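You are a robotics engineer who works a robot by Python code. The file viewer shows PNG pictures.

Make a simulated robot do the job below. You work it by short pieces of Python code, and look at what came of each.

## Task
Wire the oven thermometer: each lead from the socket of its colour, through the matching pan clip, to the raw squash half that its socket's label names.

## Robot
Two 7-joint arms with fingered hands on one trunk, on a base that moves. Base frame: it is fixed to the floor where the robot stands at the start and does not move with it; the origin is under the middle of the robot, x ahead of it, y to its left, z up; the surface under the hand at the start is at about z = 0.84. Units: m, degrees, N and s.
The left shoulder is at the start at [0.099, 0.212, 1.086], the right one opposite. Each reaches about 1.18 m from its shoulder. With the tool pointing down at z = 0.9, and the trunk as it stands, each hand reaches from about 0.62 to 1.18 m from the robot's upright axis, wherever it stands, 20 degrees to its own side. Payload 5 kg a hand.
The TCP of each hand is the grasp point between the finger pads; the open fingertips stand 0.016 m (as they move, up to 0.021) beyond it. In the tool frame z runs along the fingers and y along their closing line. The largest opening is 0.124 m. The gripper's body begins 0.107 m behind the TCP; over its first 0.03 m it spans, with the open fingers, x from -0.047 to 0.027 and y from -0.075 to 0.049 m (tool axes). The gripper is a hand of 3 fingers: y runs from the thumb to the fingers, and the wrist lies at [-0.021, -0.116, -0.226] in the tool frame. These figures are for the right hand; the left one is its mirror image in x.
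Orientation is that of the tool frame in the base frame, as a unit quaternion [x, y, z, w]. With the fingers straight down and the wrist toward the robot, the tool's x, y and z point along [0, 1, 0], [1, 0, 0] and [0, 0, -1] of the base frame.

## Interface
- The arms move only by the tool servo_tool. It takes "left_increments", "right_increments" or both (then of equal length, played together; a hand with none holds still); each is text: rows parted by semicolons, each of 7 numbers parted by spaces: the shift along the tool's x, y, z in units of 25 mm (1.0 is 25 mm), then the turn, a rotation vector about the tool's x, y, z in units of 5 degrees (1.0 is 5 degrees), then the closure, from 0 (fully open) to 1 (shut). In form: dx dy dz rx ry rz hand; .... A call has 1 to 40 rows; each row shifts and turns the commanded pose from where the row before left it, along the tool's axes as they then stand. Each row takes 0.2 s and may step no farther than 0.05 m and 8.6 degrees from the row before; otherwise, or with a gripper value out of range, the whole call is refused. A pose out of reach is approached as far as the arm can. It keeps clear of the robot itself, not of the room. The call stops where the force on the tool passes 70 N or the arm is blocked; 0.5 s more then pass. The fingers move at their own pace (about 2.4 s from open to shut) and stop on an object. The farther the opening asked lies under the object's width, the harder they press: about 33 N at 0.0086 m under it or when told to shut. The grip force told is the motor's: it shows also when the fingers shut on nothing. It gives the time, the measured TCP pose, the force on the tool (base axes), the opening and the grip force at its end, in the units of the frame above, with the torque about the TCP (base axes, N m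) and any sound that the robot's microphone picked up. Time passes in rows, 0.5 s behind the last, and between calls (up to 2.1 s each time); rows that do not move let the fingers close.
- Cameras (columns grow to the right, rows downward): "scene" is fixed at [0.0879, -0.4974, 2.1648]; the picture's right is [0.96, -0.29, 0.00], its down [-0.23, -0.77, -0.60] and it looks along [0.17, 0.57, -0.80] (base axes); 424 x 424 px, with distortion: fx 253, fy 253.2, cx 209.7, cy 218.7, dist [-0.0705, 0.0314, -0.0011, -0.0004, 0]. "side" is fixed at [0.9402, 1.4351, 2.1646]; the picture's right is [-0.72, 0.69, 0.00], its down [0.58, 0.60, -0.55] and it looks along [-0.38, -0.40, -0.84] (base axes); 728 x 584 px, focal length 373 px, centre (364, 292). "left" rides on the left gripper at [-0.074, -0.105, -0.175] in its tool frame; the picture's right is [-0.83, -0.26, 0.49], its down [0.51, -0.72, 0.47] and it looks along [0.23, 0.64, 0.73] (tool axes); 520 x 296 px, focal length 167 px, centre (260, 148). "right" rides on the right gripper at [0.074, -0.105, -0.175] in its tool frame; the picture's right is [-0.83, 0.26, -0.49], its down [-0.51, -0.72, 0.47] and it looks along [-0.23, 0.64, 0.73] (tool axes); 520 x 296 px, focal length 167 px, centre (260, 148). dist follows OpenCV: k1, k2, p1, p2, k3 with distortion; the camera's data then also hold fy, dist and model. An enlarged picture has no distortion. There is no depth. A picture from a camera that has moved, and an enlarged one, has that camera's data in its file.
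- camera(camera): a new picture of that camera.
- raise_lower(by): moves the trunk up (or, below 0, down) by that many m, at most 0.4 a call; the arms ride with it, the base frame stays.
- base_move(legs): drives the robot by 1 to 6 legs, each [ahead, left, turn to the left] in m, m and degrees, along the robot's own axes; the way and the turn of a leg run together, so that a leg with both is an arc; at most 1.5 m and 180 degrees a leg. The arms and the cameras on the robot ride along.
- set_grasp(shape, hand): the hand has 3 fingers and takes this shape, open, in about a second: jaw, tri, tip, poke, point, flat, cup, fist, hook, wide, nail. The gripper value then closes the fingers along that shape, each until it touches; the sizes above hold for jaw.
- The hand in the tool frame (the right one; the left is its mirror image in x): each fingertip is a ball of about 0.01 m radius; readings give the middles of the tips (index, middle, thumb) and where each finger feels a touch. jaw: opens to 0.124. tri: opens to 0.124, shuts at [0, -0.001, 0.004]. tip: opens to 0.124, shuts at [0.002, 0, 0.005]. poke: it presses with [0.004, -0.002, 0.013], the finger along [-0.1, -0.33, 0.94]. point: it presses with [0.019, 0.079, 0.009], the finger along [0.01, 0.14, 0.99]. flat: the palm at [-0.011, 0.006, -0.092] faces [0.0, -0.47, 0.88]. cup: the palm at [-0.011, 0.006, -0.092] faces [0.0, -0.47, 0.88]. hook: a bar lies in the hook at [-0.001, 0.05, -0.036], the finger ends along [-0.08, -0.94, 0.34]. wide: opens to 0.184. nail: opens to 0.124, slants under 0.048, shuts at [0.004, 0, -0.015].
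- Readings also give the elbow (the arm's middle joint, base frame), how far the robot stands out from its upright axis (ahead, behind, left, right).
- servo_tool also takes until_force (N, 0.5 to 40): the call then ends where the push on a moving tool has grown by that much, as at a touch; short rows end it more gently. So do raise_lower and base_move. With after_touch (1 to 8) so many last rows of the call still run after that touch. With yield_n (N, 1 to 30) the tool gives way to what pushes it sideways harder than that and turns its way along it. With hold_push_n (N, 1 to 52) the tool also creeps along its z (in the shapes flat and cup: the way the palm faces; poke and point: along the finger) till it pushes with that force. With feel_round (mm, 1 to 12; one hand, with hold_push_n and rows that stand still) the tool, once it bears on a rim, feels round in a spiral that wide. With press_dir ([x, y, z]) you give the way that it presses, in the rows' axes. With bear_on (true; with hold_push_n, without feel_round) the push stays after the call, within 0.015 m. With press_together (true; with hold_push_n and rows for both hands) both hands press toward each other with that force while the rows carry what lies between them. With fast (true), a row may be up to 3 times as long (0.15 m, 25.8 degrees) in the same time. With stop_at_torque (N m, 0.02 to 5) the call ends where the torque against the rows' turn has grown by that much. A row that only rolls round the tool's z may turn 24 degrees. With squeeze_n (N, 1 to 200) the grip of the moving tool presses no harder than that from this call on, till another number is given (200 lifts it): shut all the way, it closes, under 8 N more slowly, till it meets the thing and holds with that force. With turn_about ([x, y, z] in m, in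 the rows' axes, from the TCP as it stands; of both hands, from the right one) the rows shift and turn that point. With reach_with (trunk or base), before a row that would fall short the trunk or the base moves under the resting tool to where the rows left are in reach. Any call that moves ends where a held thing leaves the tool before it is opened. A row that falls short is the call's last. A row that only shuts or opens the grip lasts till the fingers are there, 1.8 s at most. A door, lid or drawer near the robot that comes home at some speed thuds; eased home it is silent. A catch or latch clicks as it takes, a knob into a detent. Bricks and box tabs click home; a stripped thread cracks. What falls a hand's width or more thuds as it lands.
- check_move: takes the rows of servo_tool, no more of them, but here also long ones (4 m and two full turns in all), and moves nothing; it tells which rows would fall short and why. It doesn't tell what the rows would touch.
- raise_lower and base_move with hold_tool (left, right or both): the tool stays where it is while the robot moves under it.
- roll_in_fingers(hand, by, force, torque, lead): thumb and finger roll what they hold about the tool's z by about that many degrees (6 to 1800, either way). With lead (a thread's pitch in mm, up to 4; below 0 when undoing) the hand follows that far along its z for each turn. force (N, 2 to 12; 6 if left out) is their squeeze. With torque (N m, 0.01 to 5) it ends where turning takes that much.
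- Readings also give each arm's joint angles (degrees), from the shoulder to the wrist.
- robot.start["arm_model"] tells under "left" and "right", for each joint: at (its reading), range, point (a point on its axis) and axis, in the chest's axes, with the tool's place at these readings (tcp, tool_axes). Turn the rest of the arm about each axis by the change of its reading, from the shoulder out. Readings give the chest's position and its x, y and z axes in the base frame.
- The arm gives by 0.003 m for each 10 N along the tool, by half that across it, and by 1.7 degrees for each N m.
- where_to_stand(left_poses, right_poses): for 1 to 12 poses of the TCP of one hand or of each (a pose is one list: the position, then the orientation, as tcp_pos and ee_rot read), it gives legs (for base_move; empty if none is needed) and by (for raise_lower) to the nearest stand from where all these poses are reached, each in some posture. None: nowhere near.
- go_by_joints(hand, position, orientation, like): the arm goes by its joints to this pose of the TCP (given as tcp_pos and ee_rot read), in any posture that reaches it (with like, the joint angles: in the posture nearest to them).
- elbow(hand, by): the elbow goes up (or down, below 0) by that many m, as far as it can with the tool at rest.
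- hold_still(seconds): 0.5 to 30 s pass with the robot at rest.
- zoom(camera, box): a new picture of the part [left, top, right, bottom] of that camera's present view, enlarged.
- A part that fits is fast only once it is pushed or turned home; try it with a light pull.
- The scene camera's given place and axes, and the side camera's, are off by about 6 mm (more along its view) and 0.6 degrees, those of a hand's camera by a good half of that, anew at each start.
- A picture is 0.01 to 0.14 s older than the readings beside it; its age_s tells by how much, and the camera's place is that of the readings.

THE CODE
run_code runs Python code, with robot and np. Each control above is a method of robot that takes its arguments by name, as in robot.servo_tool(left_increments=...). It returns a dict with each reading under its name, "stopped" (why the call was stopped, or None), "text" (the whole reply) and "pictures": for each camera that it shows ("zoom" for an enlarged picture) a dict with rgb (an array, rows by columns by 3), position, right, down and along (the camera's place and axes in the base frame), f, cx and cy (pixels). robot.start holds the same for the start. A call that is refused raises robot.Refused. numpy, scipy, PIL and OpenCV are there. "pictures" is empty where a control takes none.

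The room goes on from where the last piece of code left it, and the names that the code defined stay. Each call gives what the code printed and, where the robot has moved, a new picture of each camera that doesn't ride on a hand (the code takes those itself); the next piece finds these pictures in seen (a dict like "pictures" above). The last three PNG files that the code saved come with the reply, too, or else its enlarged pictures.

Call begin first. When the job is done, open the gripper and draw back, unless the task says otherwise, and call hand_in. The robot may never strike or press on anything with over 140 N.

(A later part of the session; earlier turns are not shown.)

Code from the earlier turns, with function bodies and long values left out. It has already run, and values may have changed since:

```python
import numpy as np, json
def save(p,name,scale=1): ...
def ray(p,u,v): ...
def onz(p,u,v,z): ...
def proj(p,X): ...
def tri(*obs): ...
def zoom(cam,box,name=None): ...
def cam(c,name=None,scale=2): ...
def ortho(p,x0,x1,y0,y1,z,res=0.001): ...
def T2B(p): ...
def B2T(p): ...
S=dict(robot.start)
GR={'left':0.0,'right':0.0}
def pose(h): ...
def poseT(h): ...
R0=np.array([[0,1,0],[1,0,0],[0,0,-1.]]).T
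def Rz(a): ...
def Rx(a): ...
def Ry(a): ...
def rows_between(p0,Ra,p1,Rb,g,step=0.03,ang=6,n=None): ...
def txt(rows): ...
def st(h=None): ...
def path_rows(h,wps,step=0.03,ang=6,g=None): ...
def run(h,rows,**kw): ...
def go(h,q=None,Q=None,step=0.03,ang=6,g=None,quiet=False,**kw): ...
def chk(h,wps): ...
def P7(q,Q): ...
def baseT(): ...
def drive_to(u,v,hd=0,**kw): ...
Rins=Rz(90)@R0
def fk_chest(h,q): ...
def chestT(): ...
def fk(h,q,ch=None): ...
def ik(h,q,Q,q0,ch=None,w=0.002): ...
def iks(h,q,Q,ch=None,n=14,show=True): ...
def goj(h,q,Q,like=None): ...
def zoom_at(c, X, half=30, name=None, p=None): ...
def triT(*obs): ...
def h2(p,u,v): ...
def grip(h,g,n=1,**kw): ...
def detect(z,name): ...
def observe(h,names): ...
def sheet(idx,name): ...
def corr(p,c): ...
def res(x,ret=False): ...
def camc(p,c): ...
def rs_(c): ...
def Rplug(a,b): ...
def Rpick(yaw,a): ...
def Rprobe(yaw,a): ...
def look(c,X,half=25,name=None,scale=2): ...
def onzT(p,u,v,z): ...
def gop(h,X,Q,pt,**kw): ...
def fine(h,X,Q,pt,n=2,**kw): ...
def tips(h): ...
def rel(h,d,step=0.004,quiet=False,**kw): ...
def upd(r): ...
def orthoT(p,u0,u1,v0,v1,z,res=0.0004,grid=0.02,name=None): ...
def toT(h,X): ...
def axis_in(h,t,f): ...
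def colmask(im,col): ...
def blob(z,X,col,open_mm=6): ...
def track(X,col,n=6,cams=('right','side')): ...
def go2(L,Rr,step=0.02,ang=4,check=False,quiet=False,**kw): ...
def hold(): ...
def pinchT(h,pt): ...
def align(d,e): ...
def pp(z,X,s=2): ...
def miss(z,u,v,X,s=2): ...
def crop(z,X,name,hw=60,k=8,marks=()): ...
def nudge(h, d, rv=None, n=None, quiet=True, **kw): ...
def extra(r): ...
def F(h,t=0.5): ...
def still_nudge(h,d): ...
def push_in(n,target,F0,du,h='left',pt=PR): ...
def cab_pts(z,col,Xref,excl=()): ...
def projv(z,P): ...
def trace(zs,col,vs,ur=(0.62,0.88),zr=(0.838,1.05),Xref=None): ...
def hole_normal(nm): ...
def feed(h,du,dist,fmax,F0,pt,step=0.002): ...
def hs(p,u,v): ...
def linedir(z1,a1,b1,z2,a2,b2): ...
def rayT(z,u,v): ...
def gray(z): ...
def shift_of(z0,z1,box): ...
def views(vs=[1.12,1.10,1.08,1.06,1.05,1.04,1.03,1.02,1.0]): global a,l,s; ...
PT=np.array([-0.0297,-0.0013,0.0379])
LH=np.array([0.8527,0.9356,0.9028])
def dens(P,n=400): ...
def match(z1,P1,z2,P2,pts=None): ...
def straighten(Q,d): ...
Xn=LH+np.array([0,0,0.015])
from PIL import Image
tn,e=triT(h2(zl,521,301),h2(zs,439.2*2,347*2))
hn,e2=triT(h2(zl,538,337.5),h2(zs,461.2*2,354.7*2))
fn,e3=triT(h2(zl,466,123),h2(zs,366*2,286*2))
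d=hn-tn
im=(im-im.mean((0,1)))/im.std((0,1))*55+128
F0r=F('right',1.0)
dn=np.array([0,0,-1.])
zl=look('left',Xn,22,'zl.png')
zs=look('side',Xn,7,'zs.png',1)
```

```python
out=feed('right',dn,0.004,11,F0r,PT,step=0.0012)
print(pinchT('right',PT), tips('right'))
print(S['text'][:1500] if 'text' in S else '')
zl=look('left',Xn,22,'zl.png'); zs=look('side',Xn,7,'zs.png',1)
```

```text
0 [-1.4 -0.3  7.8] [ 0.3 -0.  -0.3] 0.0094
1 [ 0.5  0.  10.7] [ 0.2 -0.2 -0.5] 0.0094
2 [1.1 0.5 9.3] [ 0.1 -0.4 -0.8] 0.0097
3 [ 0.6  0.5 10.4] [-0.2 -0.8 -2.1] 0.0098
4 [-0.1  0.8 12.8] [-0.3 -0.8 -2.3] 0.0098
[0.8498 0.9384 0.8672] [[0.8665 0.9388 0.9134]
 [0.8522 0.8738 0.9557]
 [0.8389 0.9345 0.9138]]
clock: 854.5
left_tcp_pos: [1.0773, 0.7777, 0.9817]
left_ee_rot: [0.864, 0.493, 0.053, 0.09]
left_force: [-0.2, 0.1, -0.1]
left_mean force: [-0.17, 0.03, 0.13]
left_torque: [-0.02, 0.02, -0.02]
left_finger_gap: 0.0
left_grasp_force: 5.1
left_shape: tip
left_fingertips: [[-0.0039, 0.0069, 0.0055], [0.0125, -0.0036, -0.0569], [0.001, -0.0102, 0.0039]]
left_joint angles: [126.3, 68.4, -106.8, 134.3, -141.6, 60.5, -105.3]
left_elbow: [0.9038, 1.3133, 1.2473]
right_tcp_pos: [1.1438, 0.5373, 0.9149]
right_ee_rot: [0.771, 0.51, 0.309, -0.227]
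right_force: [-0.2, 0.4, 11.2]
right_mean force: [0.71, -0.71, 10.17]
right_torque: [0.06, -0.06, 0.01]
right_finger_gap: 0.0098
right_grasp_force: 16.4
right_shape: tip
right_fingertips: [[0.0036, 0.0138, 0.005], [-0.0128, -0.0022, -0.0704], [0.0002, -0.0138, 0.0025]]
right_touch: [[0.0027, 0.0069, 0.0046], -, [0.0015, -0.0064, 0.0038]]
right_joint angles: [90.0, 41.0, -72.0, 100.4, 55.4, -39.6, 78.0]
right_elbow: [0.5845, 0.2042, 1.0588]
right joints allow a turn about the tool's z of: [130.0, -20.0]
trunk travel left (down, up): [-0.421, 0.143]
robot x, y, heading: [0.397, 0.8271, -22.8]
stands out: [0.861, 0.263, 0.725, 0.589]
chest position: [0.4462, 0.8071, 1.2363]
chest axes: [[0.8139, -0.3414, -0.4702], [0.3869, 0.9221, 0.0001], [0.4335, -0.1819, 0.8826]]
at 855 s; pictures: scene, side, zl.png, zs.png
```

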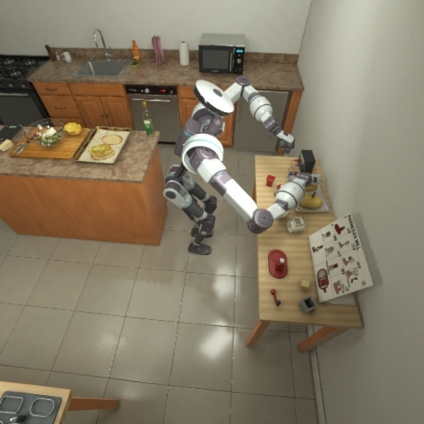

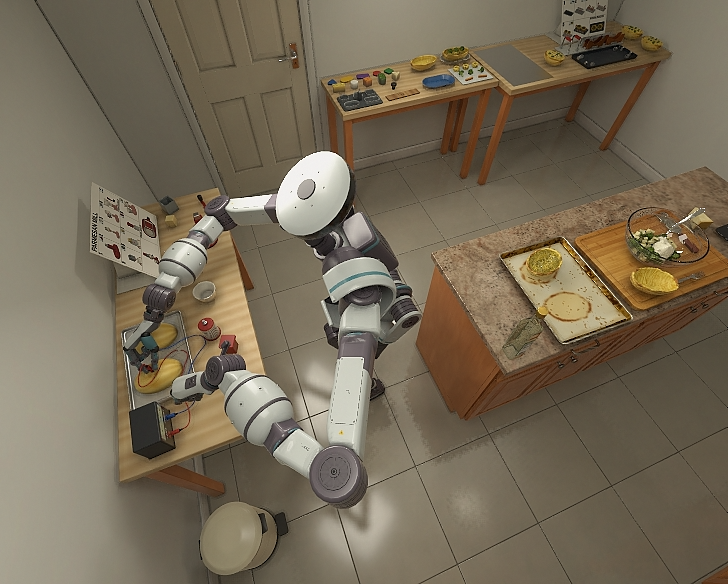

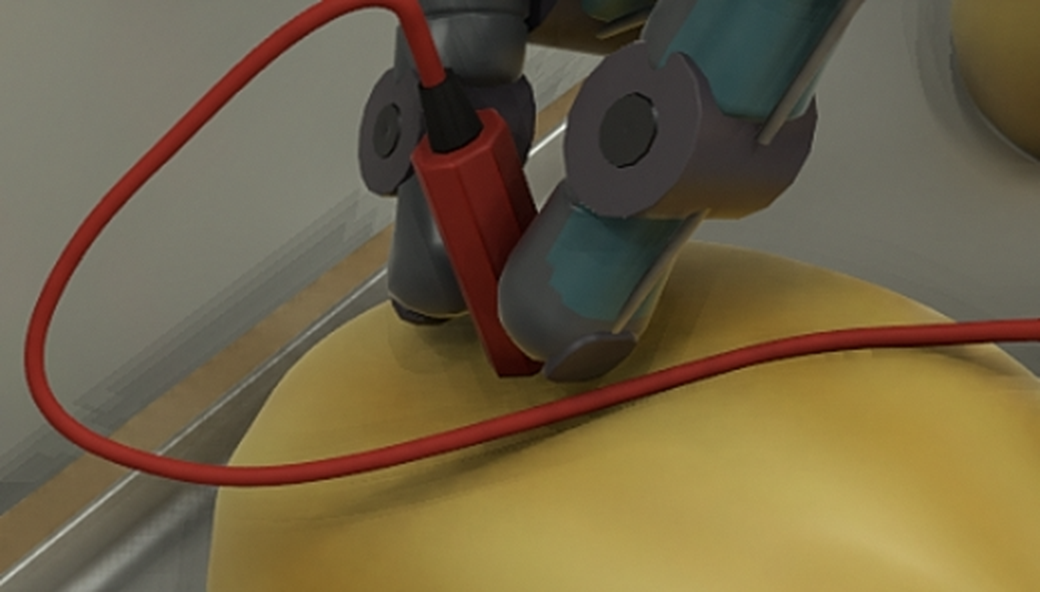

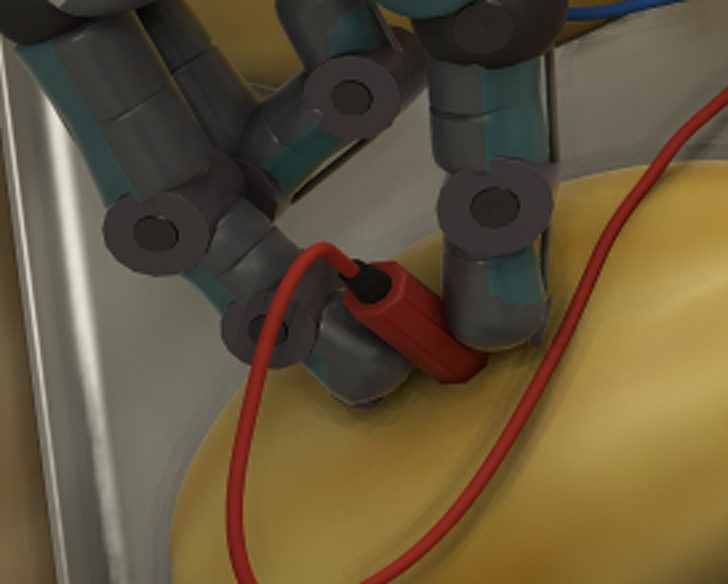

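```python
for i in range(5):
    f=F('right')-F0r; print(f.round(1))
    if f[2]<3: break
    r=still_nudge('right',np.array([0,0,0.001]))
r=grip('right',0.8,3)
q,Q=poseT('right')
r=go('right',q+np.array([0,-0.012,0.02]),Q,step=0.004)
r=go('right',q+np.array([0,-0.045,0.075]),Q,step=0.008)
r=go('right',q+np.array([-0.03,-0.07,0.17]),Q,step=0.015)
l=look('left',np.array([0.82,0.92,0.90]),80,'l.png'); s=look('side',np.array([0.78,0.94,0.90]),50,'s.png',1); a=cam('right','r.png')
```

```text
[ 0.9  0.4 11.3]
[-1.5  0.   9.9]
[-1.5  0.2  8.9]
[ 0.8  0.2 10.5]
[-0.9 -1.7  9.4]
right T [0.8532 0.9209 0.9357] x [0.025 0.708 0.706] z [-0.03   0.706 -0.707] F [-0.9 -0.2 -0.2] gap 0.0251 gf 0.0 J [92.1, 42.4, -72.2, 101.4, 58.0, -40.6, 77.3] elb [0.47 0.4  1.07]
right T [0.8551 0.8877 0.9903] x [0.026 0.709 0.705] z [-0.031  0.705 -0.709] F [0.2 0.1 0.2] gap 0.0251 gf 0.0 J [95.9, 46.1, -70.7, 103.3, 65.0, -43.0, 74.0] elb [0.45 0.38 1.1 ]
right T [0.8218 0.8632 1.0849] x [0.028 0.708 0.705] z [-0.029  0.706 -0.708] F [ 0.6 -0.1 -0.1] gap 0.0251 gf 0.0 J [101.7, 50.9, -67.9, 109.6, 71.1, -49.3, 75.4] elb [0.44 0.35 1.15]
at 875 s; pictures: scene, side, l.png, s.png, r.png
```

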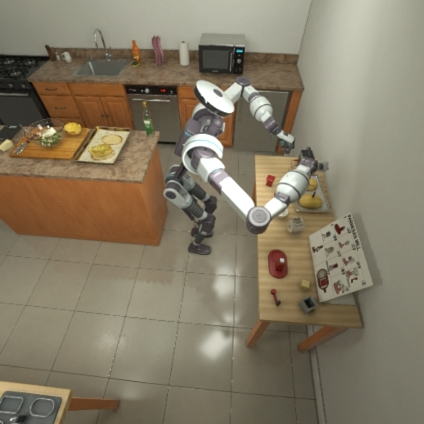

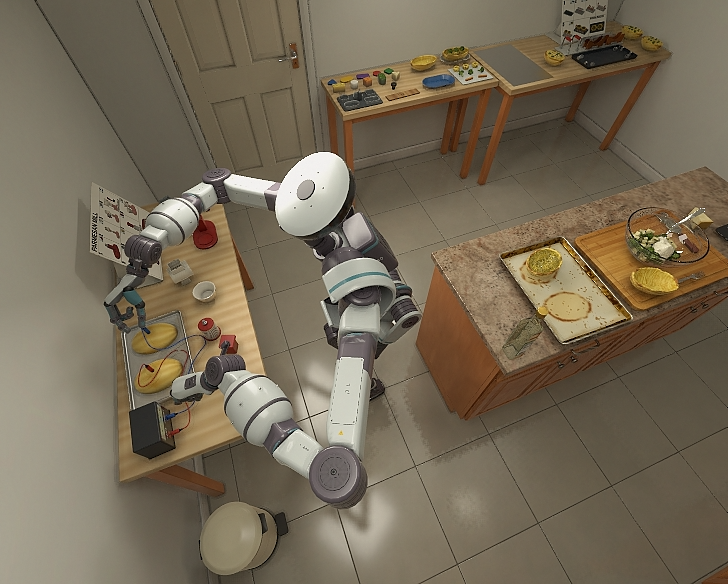

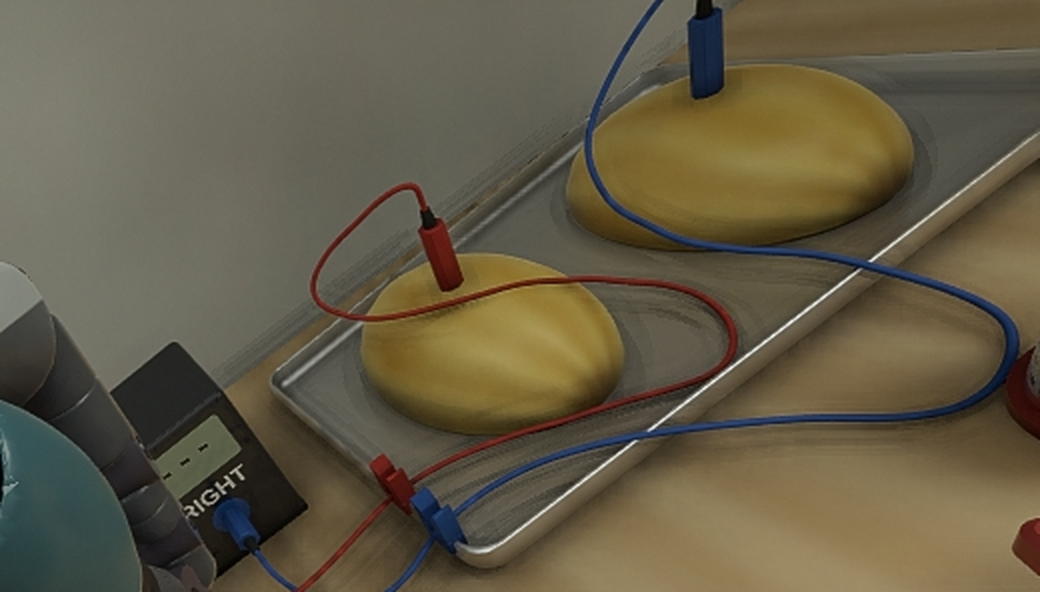

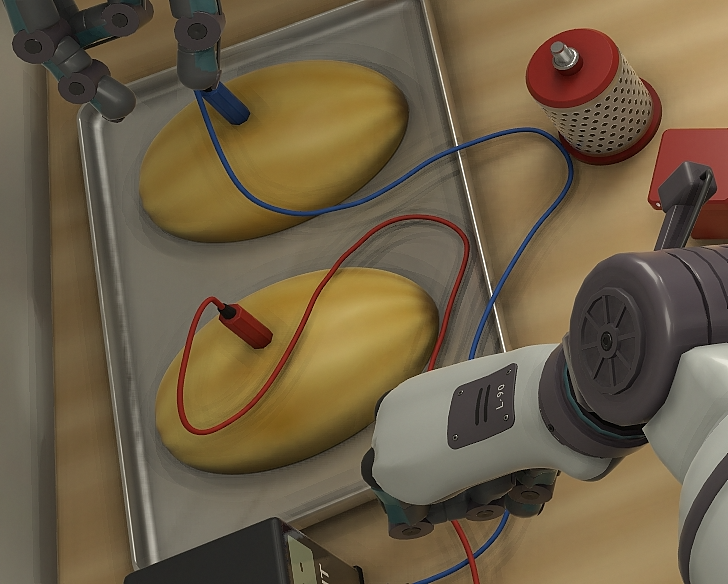

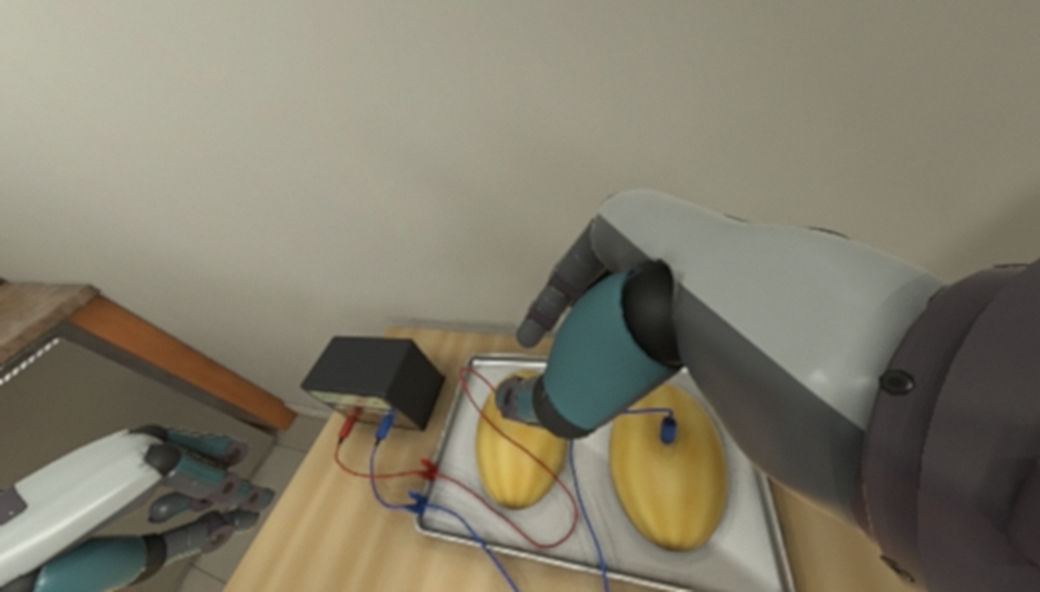

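```python
r=go('left',np.array([0.66,1.19,1.03]),Rz(-8)@R0@Rx(-12),step=0.015)
r=go('right',np.array([0.80,0.93,1.12]),Rprobe(10,48),step=0.015)
Xb=np.array([0.84,1.155,0.91])
l=look('left',Xb,60,'l.png'); s=look('side',Xb,26,'s.png',1); a=look('right',Xb,45,'r.png')
```

```text
left T [0.66   1.1896 1.0298] x [0.142 0.99  0.001] z [ 0.205 -0.028 -0.978] F [0.7 0.3 0.2] gap 0.0 gf 5.0 J [130.9, 80.1, -103.6, 138.7, -131.8, 59.7, -116.6] elb [0.24 1.59 1.24]
right T [0.7996 0.9299 1.1194] x [-0.126  0.73   0.671] z [-0.117  0.661 -0.741] F [ 0.2  0.4 -0.8] gap 0.0251 gf 0.1 J [105.5, 44.8, -68.2, 108.8, 75.8, -52.1, 68.3] elb [0.48 0.39 1.16]
at 882 s; pictures: scene, side, l.png, s.png, r.png
```

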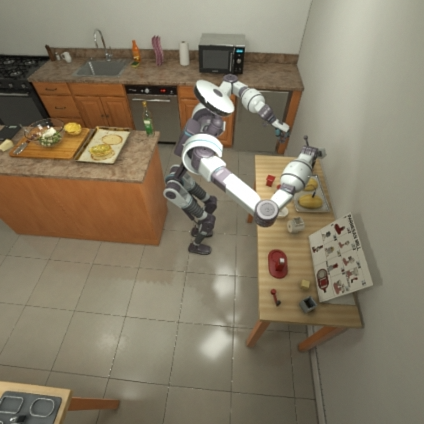

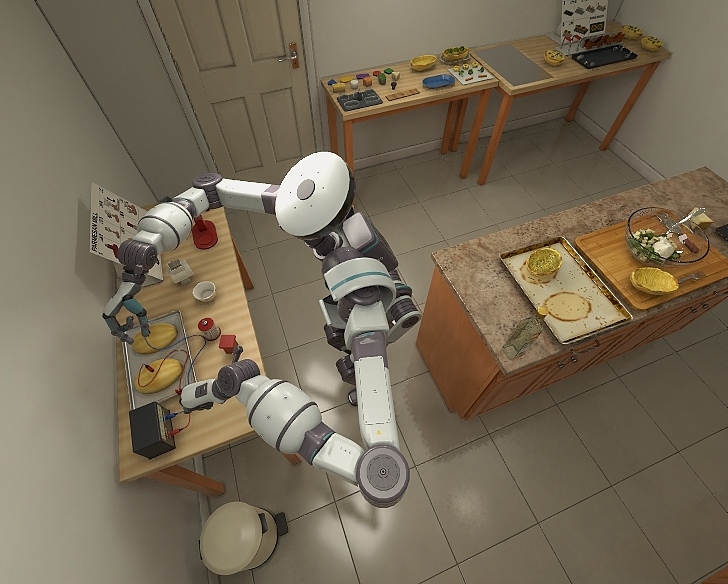

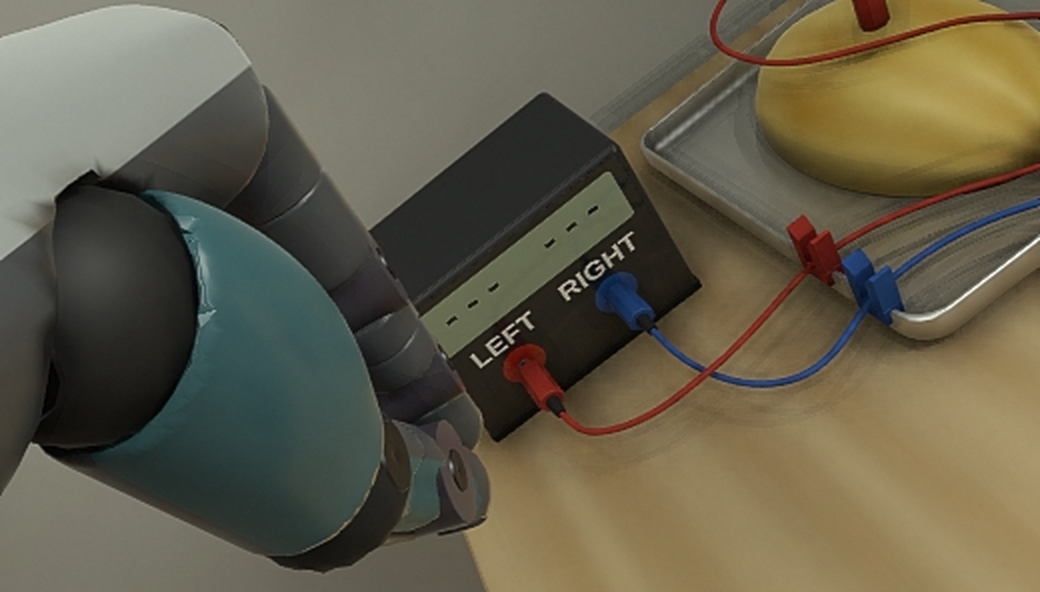

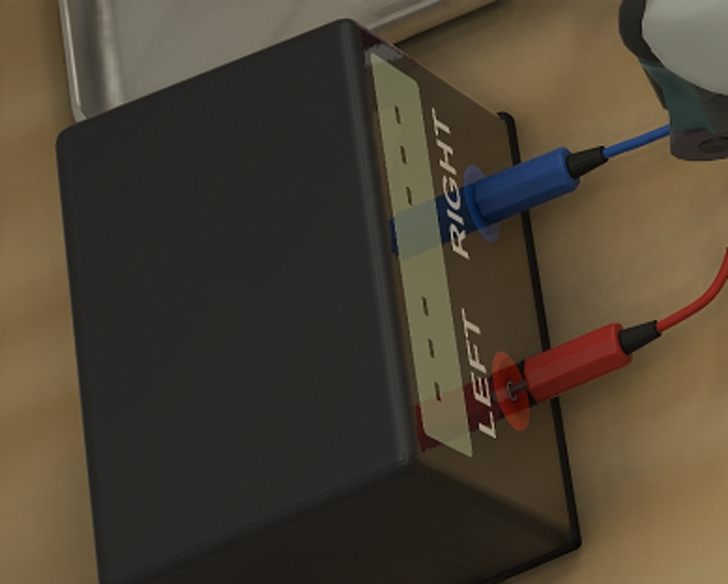

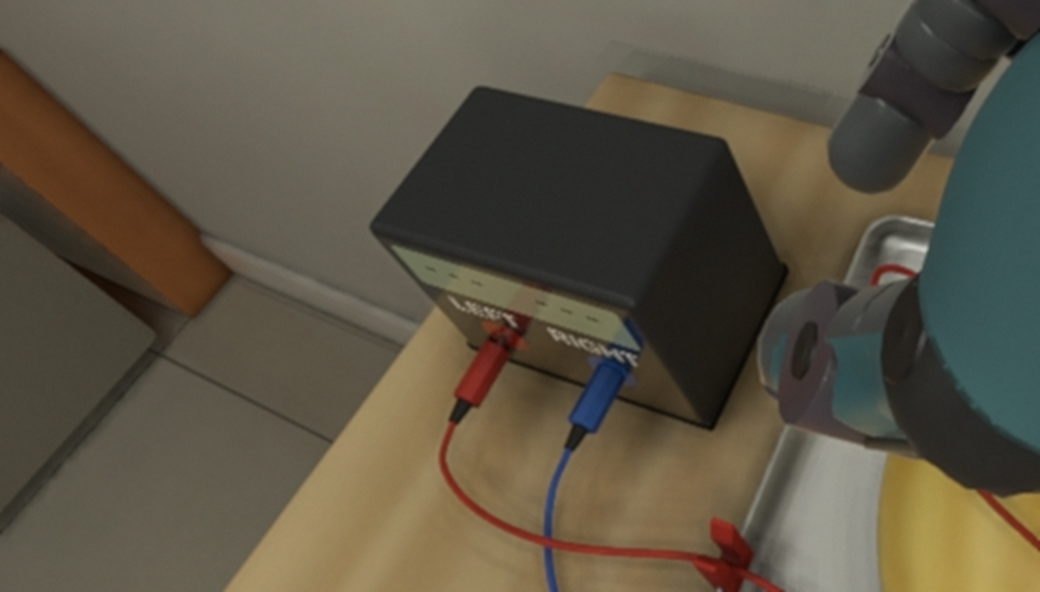

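```python
S2=lambda x,y:h2(s,2*x,2*y)
FR=triT(h2(l,615,149),h2(a,633,303),S2(350,24)); RRc=triT(h2(l,544,94),h2(a,723,141),S2(59,133)); FL=triT(h2(a,374,228),S2(408,461)); 
print(FR,RRc,FL,sep='\n')
rel_end=triT(h2(l,561,412),h2(a,454,420),S2(658,327)); hrear=triT(h2(l,552,401),h2(a,466,399),S2(622,342)); sock=triT(h2(l,524,362),S2(511,391))
print(rel_end,hrear,sock,sep='\n')
print('l+a',triT(h2(l,561,412),h2(a,454,420)),triT(h2(l,552,401),h2(a,466,399)))
print('blue',triT(h2(l,653,328),h2(a,570,447)))
fd=FL[0]-FR[0]; print(np.degrees(np.arctan2(-fd[0],fd[1])), np.degrees(np.arctan2(*(RRc[0]-FR[0])[[1,0]])))
QB=Rz(-30)@Rins@Rx(19); print(QB.round(2), (QB@np.array([-0.1,-0.33,0.94])).round(2))
QB=Rz(-30)@Rins@Rx(-19); print(QB.round(2), (QB@np.array([-0.1,-0.33,0.94])).round(2))
```

```text
(array([0.836 , 1.0795, 0.9468]), [0.0005, 0.003, 0.0026])
(array([0.9152, 1.0832, 0.9492]), [0.0011, 0.0028, 0.0019])
(array([0.8286, 1.2132, 0.9484]), [0.0022, 0.0022])
(array([0.7862, 1.1737, 0.8756]), [0.0012, 0.0035, 0.0027])
(array([0.7961, 1.1746, 0.8758]), [0.0017, 0.0034, 0.0024])
(array([0.8251, 1.177 , 0.8788]), [0.0001, 0.0001])
l+a (array([0.7891, 1.1755, 0.8728]), [0.0016, 0.0016]) (array([0.799 , 1.1767, 0.8726]), [0.0018, 0.0018])
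blue (array([0.7978, 1.1151, 0.8747]), [0.0017, 0.0017])
3.167189285000418 2.7066465878703974
[[-0.87  0.47 -0.16]
 [ 0.5   0.82 -0.28]
 [ 0.   -0.33 -0.95]] [-0.22 -0.59 -0.78]
[[-0.87  0.47  0.16]
 [ 0.5   0.82  0.28]
 [ 0.    0.33 -0.95]] [ 0.08 -0.06 -1.  ]
at 882 s; pictures: none, as the robot has not moved
```

```python
QB=Rz(-30)@Rins@Rx(-19); PK=np.array([0.004,-0.002,0.013])
QL=Rz(3)@Rplug(0,20)@Ry(-16); PNL=np.array([-0.004,-0.0008,-0.015])
print(QL.round(2))
TB=np.array([0.888,1.125,0.949]); TP=np.array([0.7868,1.1748,0.8765])
du=np.array([np.cos(np.radians(3.2)),np.sin(np.radians(3.2)),0])
r=robot.set_grasp(shape='nail',hand='left'); upd(r); GR['left']=0
r=run('left',[[0]*6+[0.84]]*2,squeeze_n=16); GR['left']=0.84
r=robot.set_grasp(shape='poke',hand='right'); upd(r); GR['right']=0
print(chk('left',[(np.array([0.72,1.21,1.02]),QL),(TP-QL@PNL-0.06*QL[:,2],QL),(TP-QL@PNL,QL),(TP-QL@PNL+0.012*du,QL)]))
print(chk('right',[(np.array([0.85,1.03,1.10]),QB),(TB-QB@PK+np.array([0,0,0.06]),QB),(TB-QB@PK,QB)]))
st()
```

```text
[[-0.96 -0.05  0.29]
 [-0.14  0.94 -0.31]
 [-0.26 -0.34 -0.9 ]]
every row is in reach
left fingertips at the last pose, as now bent (base frame): [[1.194, 0.801, 0.87], [1.163, 0.801, 0.912], [1.18, 0.767, 0.886]]
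every row is in reach
right fingertips at the last pose, as now bent (base frame): [[1.252, 0.703, 0.958], [1.241, 0.674, 1.008], [1.229, 0.7, 1.003]]
left T [0.6603 1.1893 1.0297] x [0.142 0.99  0.002] z [ 0.203 -0.027 -0.979] F [-0.6  0.5 -0.3] gap 0.0201 gf 0.0 J [130.8, 80.1, -103.6, 138.7, -131.9, 59.8, -116.5] elb [0.24 1.59 1.24]
right T [0.7996 0.9296 1.1197] x [-0.127  0.729  0.672] z [-0.116  0.662 -0.74 ] F [-0.5 -0.5  0.3] gap 0.0 gf 0.0 J [105.5, 44.9, -68.1, 108.8, 75.8, -52.0, 68.3] elb [0.48 0.39 1.16]
at 890 s; pictures: scene, side
```

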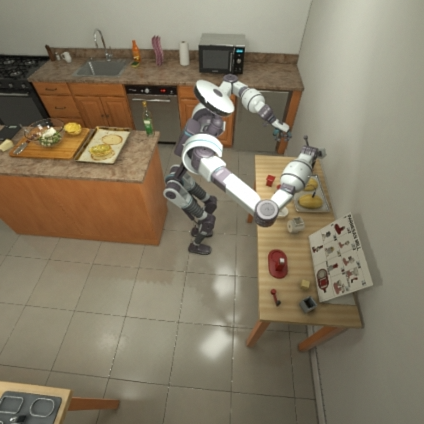

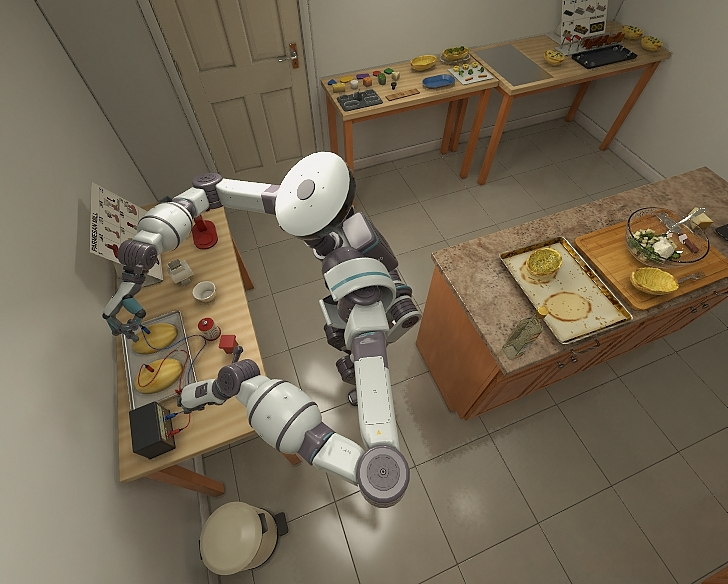

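```python
r=go('left',np.array([0.72,1.21,1.02]),QL,step=0.02,ang=5)
r=gop('left',TP-0.06*QL[:,2],QL,PNL,step=0.012)
r=gop('left',TP-0.022*QL[:,2],QL,PNL,step=0.006)
print(pinchT('left',PNL),tips('left'))
zl=look('left',TP+0.012*du,30,'zl.png'); zr=look('right',TP+0.01*du,18,'zr.png')
```

```text
left T [0.7203 1.2096 1.0204] x [-0.953 -0.152 -0.262] z [ 0.298 -0.316 -0.901] F [-0.2  0.3  0.4] gap 0.0201 gf 0.1 J [128.0, 62.1, -96.3, 121.2, -105.0, 98.8, -21.1] elb [0.38 1.53 1.26]
left T [0.7692 1.1922 0.9166] x [-0.956 -0.137 -0.259] z [ 0.29  -0.31  -0.905] F [-0.9 -0.   0. ] gap 0.0201 gf 0.1 J [120.8, 55.8, -100.7, 113.6, -112.6, 91.2, -20.0] elb [0.43 1.51 1.22]
left T [0.7805 1.1764 0.8813] x [-0.954 -0.15  -0.258] z [ 0.294 -0.316 -0.902] F [0.5 0.1 0. ] gap 0.0201 gf 0.0 J [116.9, 52.9, -101.5, 110.6, -115.0, 88.4, -18.1] elb [0.44 1.49 1.21]
[0.78   1.181  0.8961] [[0.7808 1.2002 0.8878]
 [0.7521 1.1891 0.9306]
 [0.7799 1.1628 0.9046]]
at 899 s; pictures: scene, side, zl.png, zr.png
```

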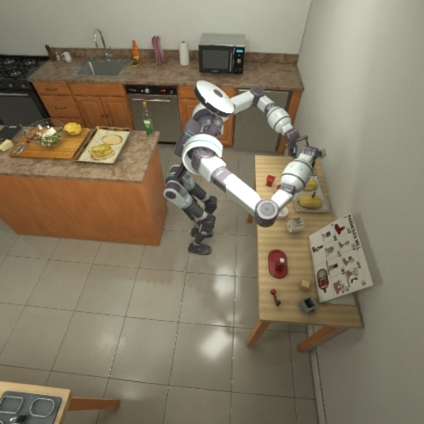

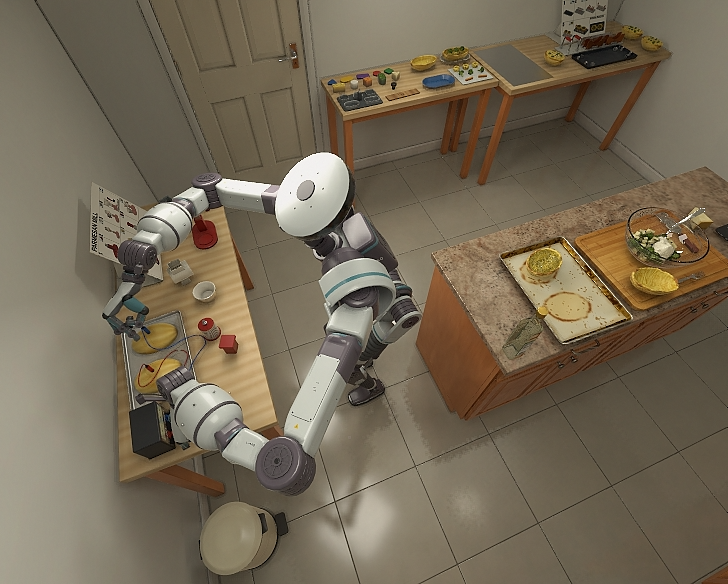

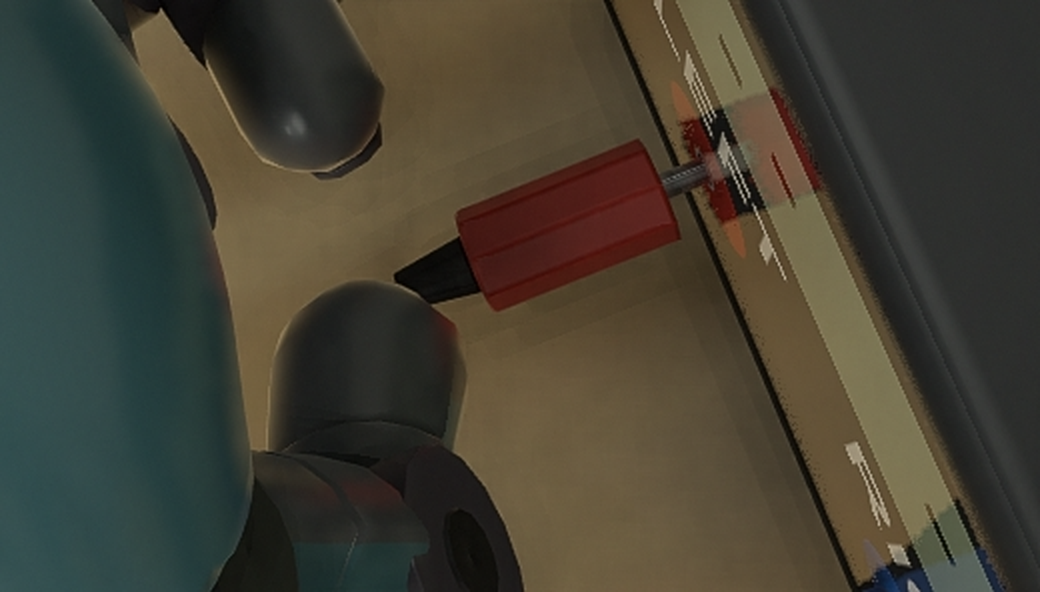

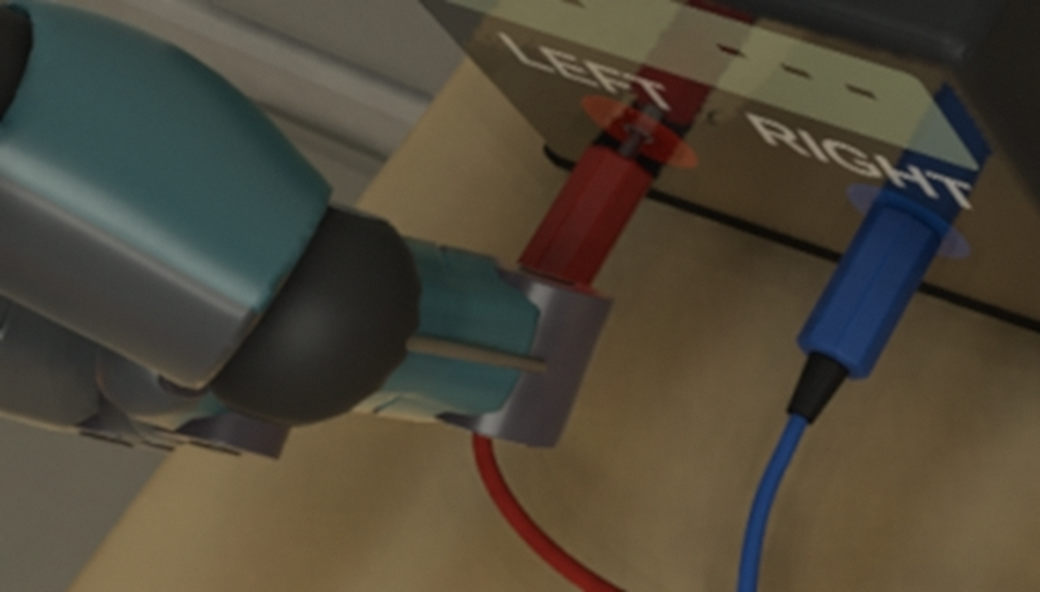

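```python
fc,e=triT(h2(zl,660,188),h2(zr,625,160)); sk,e2=triT(h2(zl,708,168),h2(zr,639,131)); print(fc,e,sk,e2,np.linalg.norm(fc-sk))
o,d=rayT(zl,402,291); tt=(0.8765-o[2])/d[2]; end=o+tt*d; print('relief end @0.8765',end)
o,d=rayT(zl,476,262); tt=(0.8765-o[2])/d[2]; print('rear',o+tt*d)
o,d=rayT(zl,660,188); tt=(0.8765-o[2])/d[2]; print('front',o+tt*d)
o,d=rayT(zl,708,168); tt=(0.8765-o[2])/d[2]; print('sock',o+tt*d)
```

```text
[0.8226 1.1798 0.8726] [0.003, 0.003] [0.829  1.1807 0.8726] [0.0024, 0.0024] 0.0064147337166064085
relief end @0.8765 [0.783  1.1776 0.8765]
rear [0.7934 1.1782 0.8765]
front [0.8195 1.1801 0.8765]
sock [0.8263 1.1807 0.8765]
at 899 s; pictures: none, as the robot has not moved
```

```python
TP=np.array([0.7850,1.1772,0.8765])
r=gop('left',TP,QL,PNL,step=0.004,until_force=3)
print(pinchT('left',PNL),tips('left'))
zl=look('left',TP+0.02*du,30,'zl.png'); zr=look('right',TP+0.01*du,18,'zr.png')
tp=tips('left'); print(pp(zl,tp[0]),pp(zl,tp[2]),pp(zl,pinchT('left',PNL)))
```

```text
left T [0.7854 1.171  0.8609] x [-0.954 -0.15  -0.26 ] z [ 0.296 -0.315 -0.902] F [-0.1 -0.5 -0.2] gap 0.0201 gf 0.0 J [115.3, 51.8, -101.8, 109.2, -116.2, 87.3, -17.7] elb [0.45 1.48 1.2 ]
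[0.7849 1.1755 0.8757] [[0.7857 1.1948 0.8674]
 [0.7569 1.1837 0.9102]
 [0.7848 1.1573 0.8842]]
[347.  207.3] [401.6 485.1] [370.7 341.6]
at 901 s; pictures: scene, side, zl.png, zr.png
```

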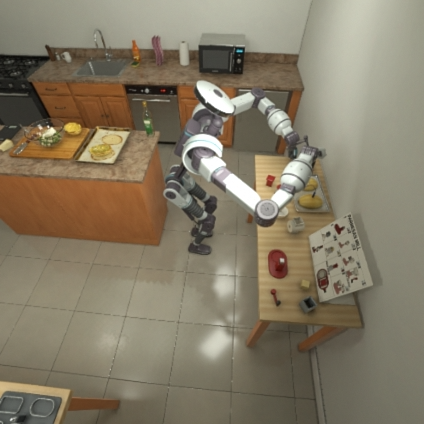

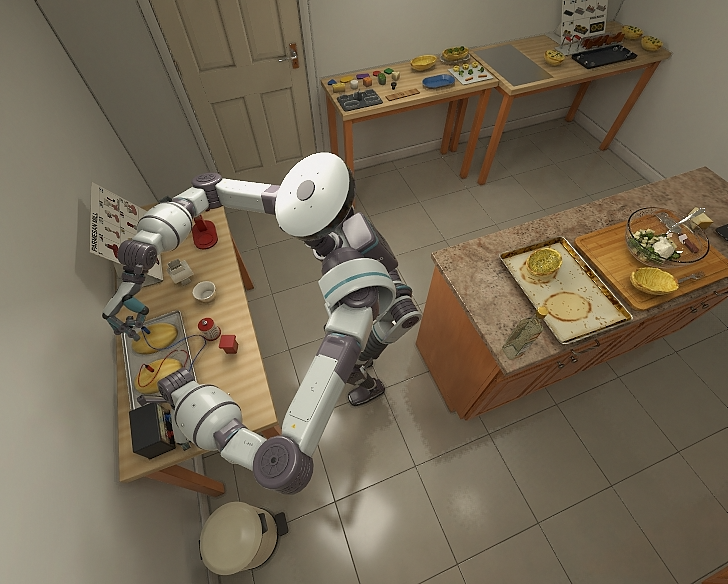

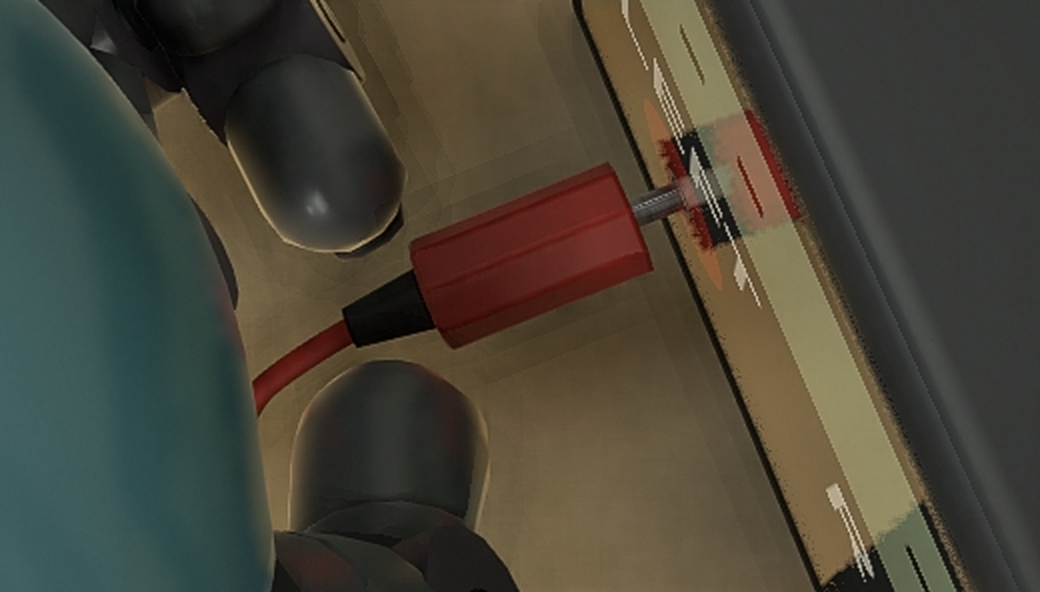

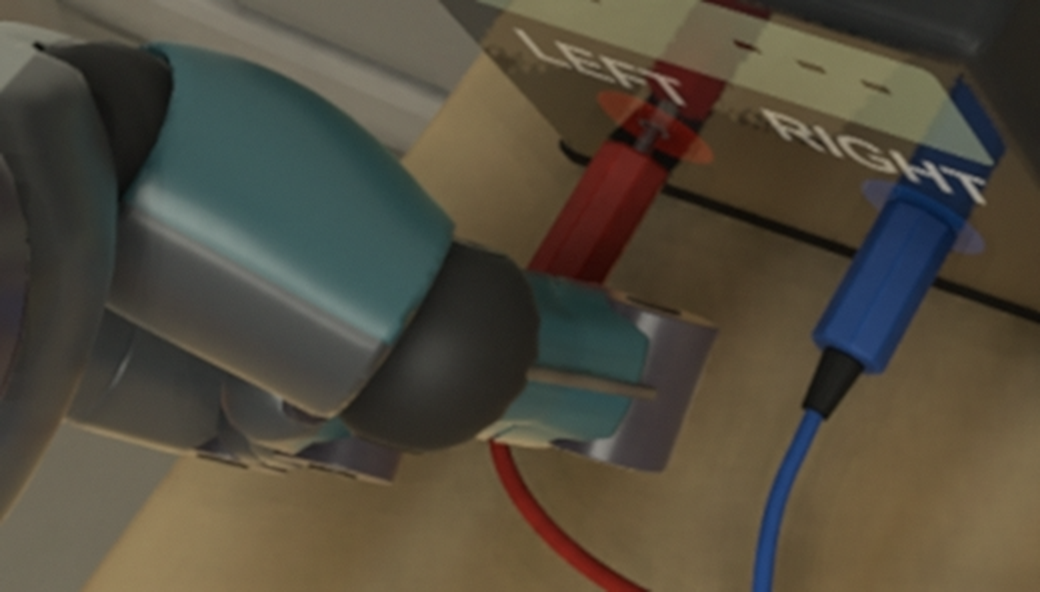

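```python
r=go('right',np.array([0.86,0.97,1.12]),Rz(-15)@Rins@Rx(-19)@Ry(0) if False else QB,step=0.012,ang=5)
r=gop('right',TB+np.array([0,0,0.07]),QB,PK,step=0.012)
st()
a=cam('right','r.png'); s=look('side',np.array([0.85,1.12,1.02]),45,'s.png',1); c=look('scene',np.array([0.85,1.12,1.02]),20,'c.png',2)
```

```text
right T [0.8591 0.9686 1.1204] x [-0.869  0.495 -0.002] z [ 0.162  0.28  -0.946] F [ 0.8 -0.3 -0.1] gap 0.0 gf 0.0 J [110.5, 34.6, -70.3, 95.0, 86.9, -49.8, -2.6] elb [0.54 0.46 1.18]
right T [0.8922 1.1211 1.0322] x [-0.864  0.503  0.001] z [ 0.162  0.28  -0.946] F [ 0.1  1.  -1.5] gap 0.0 gf 0.1 J [107.6, 18.1, -76.1, 82.7, 75.9, -43.2, 3.2] elb [0.58 0.58 1.15]
left T [0.7855 1.1712 0.8609] x [-0.954 -0.15  -0.26 ] z [ 0.296 -0.315 -0.902] F [ 0.  -0.3  0.6] gap 0.0201 gf 0.0 J [116.0, 51.7, -102.7, 109.2, -115.9, 86.9, -17.5] elb [0.45 1.48 1.21]
right T [0.8922 1.1211 1.0322] x [-0.864  0.503  0.001] z [ 0.162  0.28  -0.946] F [ 0.1  1.  -1.5] gap 0.0 gf 0.1 J [107.6, 18.1, -76.1, 82.7, 75.9, -43.2, 3.2] elb [0.58 0.58 1.15]
at 907 s; pictures: scene, side, r.png, s.png, c.png
```

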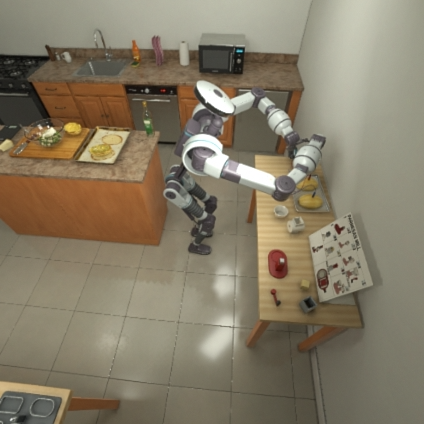

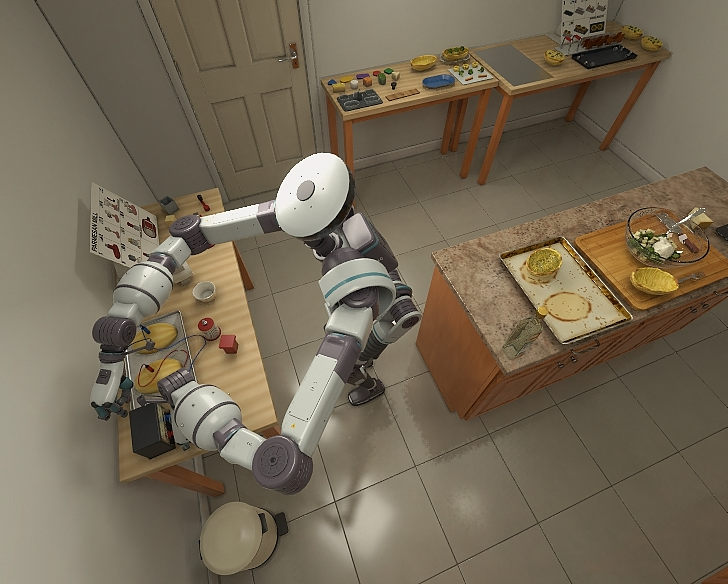

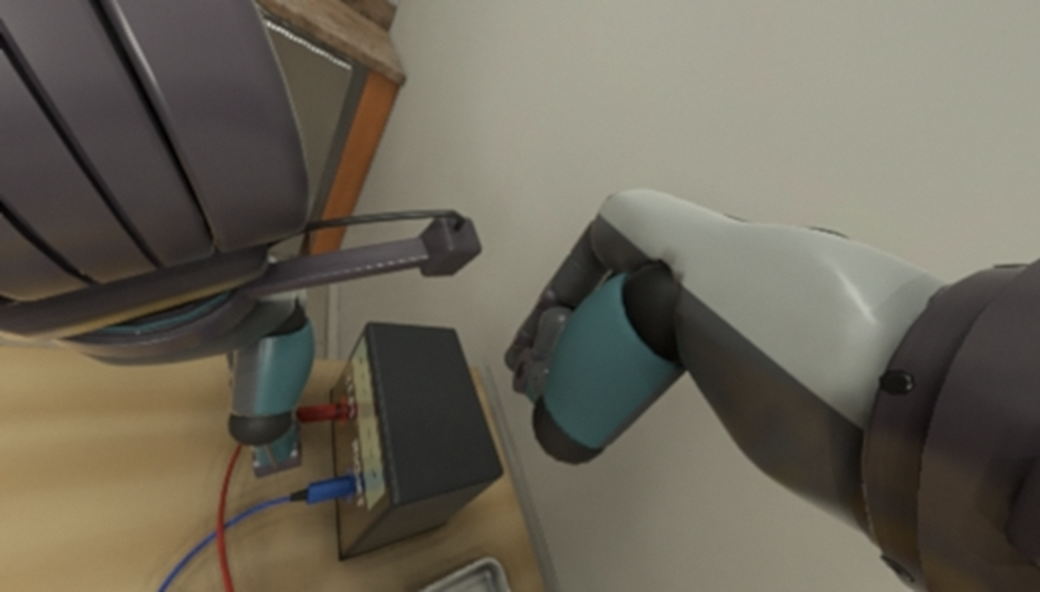

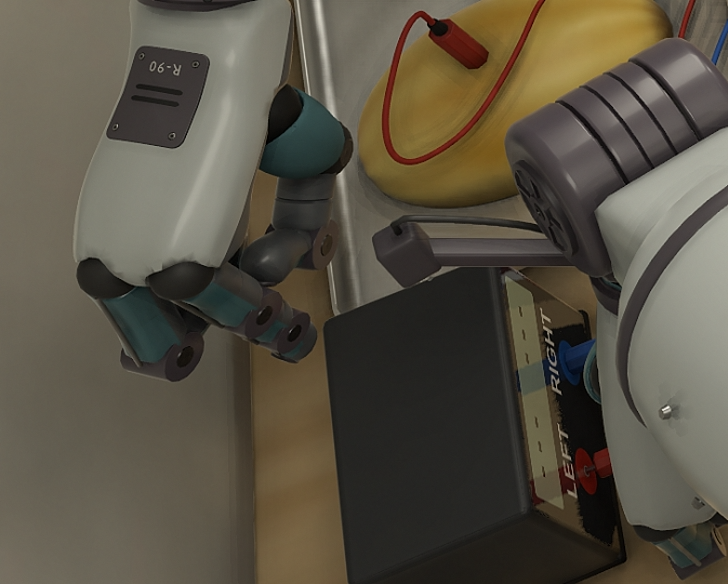

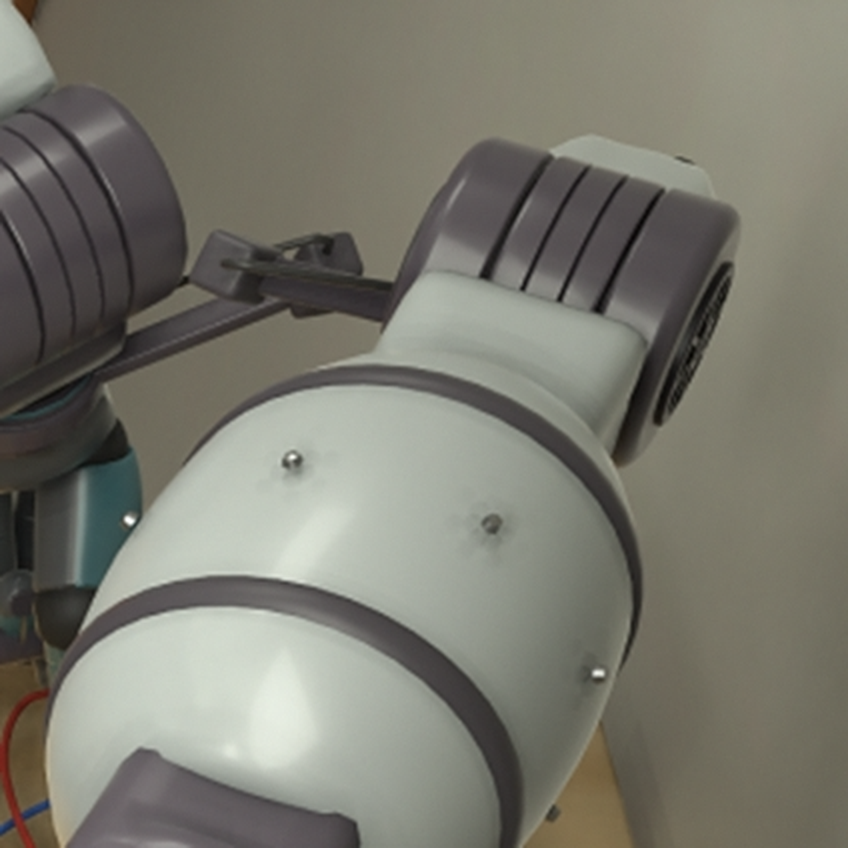

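```python
TB=np.array([0.885,1.125,0.949])
r=gop('right',TB+np.array([0,0,0.012]),QB,PK,step=0.008,until_force=4)
F0r=F('right',1.0); F0=F('left',1.0); print(F0r,F0)
r=rel('right',np.array([0,0,-0.02]),step=0.003,until_force=3)
print(pinchT('right',PK))
zl0=look('left',TP+0.02*du,30,'zl0.png')
q,Q=poseT('right'); pd=(Q.T@np.array([0,0,-1.])).round(3).tolist(); print(pd)
r=run('right',[[0]*6+[GR['right']]]*10,hold_push_n=20,press_dir=pd,bear_on=True)
print(r['stopped'],extra(r)); st(); print(pinchT('right',PK))
zl=look('left',TP+0.02*du,30,'zl.png'); a=cam('right','r.png')
```

```text
right T [0.8884 1.1225 0.9733] x [-0.864  0.503  0.002] z [ 0.164  0.285 -0.944] F [-0.4 -0.4 -0.9] gap 0.0 gf 0.1 J [103.4, 18.5, -77.5, 82.8, 72.7, -39.4, 2.8] elb [0.57 0.58 1.11]
[-0.8102 -0.6584  0.2   ] [-0.4079 -0.06    0.8   ]
STOPPED stopped in row 6 (right hand): the force on the tool changed by as much as was asked; the commanded pose now lies on the row's line, as far along as the tool got
right T [0.8889 1.1216 0.9621] x [-0.864  0.503 -0.001] z [ 0.168  0.285 -0.944] F [-0.1 -0.3  0.2] gap 0.0 gf 0.0 J [102.5, 18.5, -77.6, 82.6, 72.1, -38.9, 2.6] elb [0.57 0.58 1.1 ]
[0.8867 1.1256 0.9492]
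[0.001, -0.331, 0.944]
['clock: 915.9']
None None
left T [0.7854 1.1715 0.8622] x [-0.954 -0.15  -0.26 ] z [ 0.295 -0.314 -0.903] F [-0.2  0.5 -0.2] gap 0.0201 gf 0.1 J [115.8, 51.7, -102.8, 109.1, -116.0, 86.7, -17.4] elb [0.45 1.48 1.21]
right T [0.8872 1.1212 0.9601] x [-0.863  0.505 -0.   ] z [ 0.172  0.294 -0.94 ] F [ 2.5 -2.9 19.8] gap 0.0 gf 0.1 J [101.9, 18.6, -77.3, 82.7, 71.7, -38.2, 2.5] elb [0.57 0.58 1.1 ]
[0.885  1.1254 0.9472]
at 916 s; pictures: scene, side, zl0.png, zl.png, r.png
```

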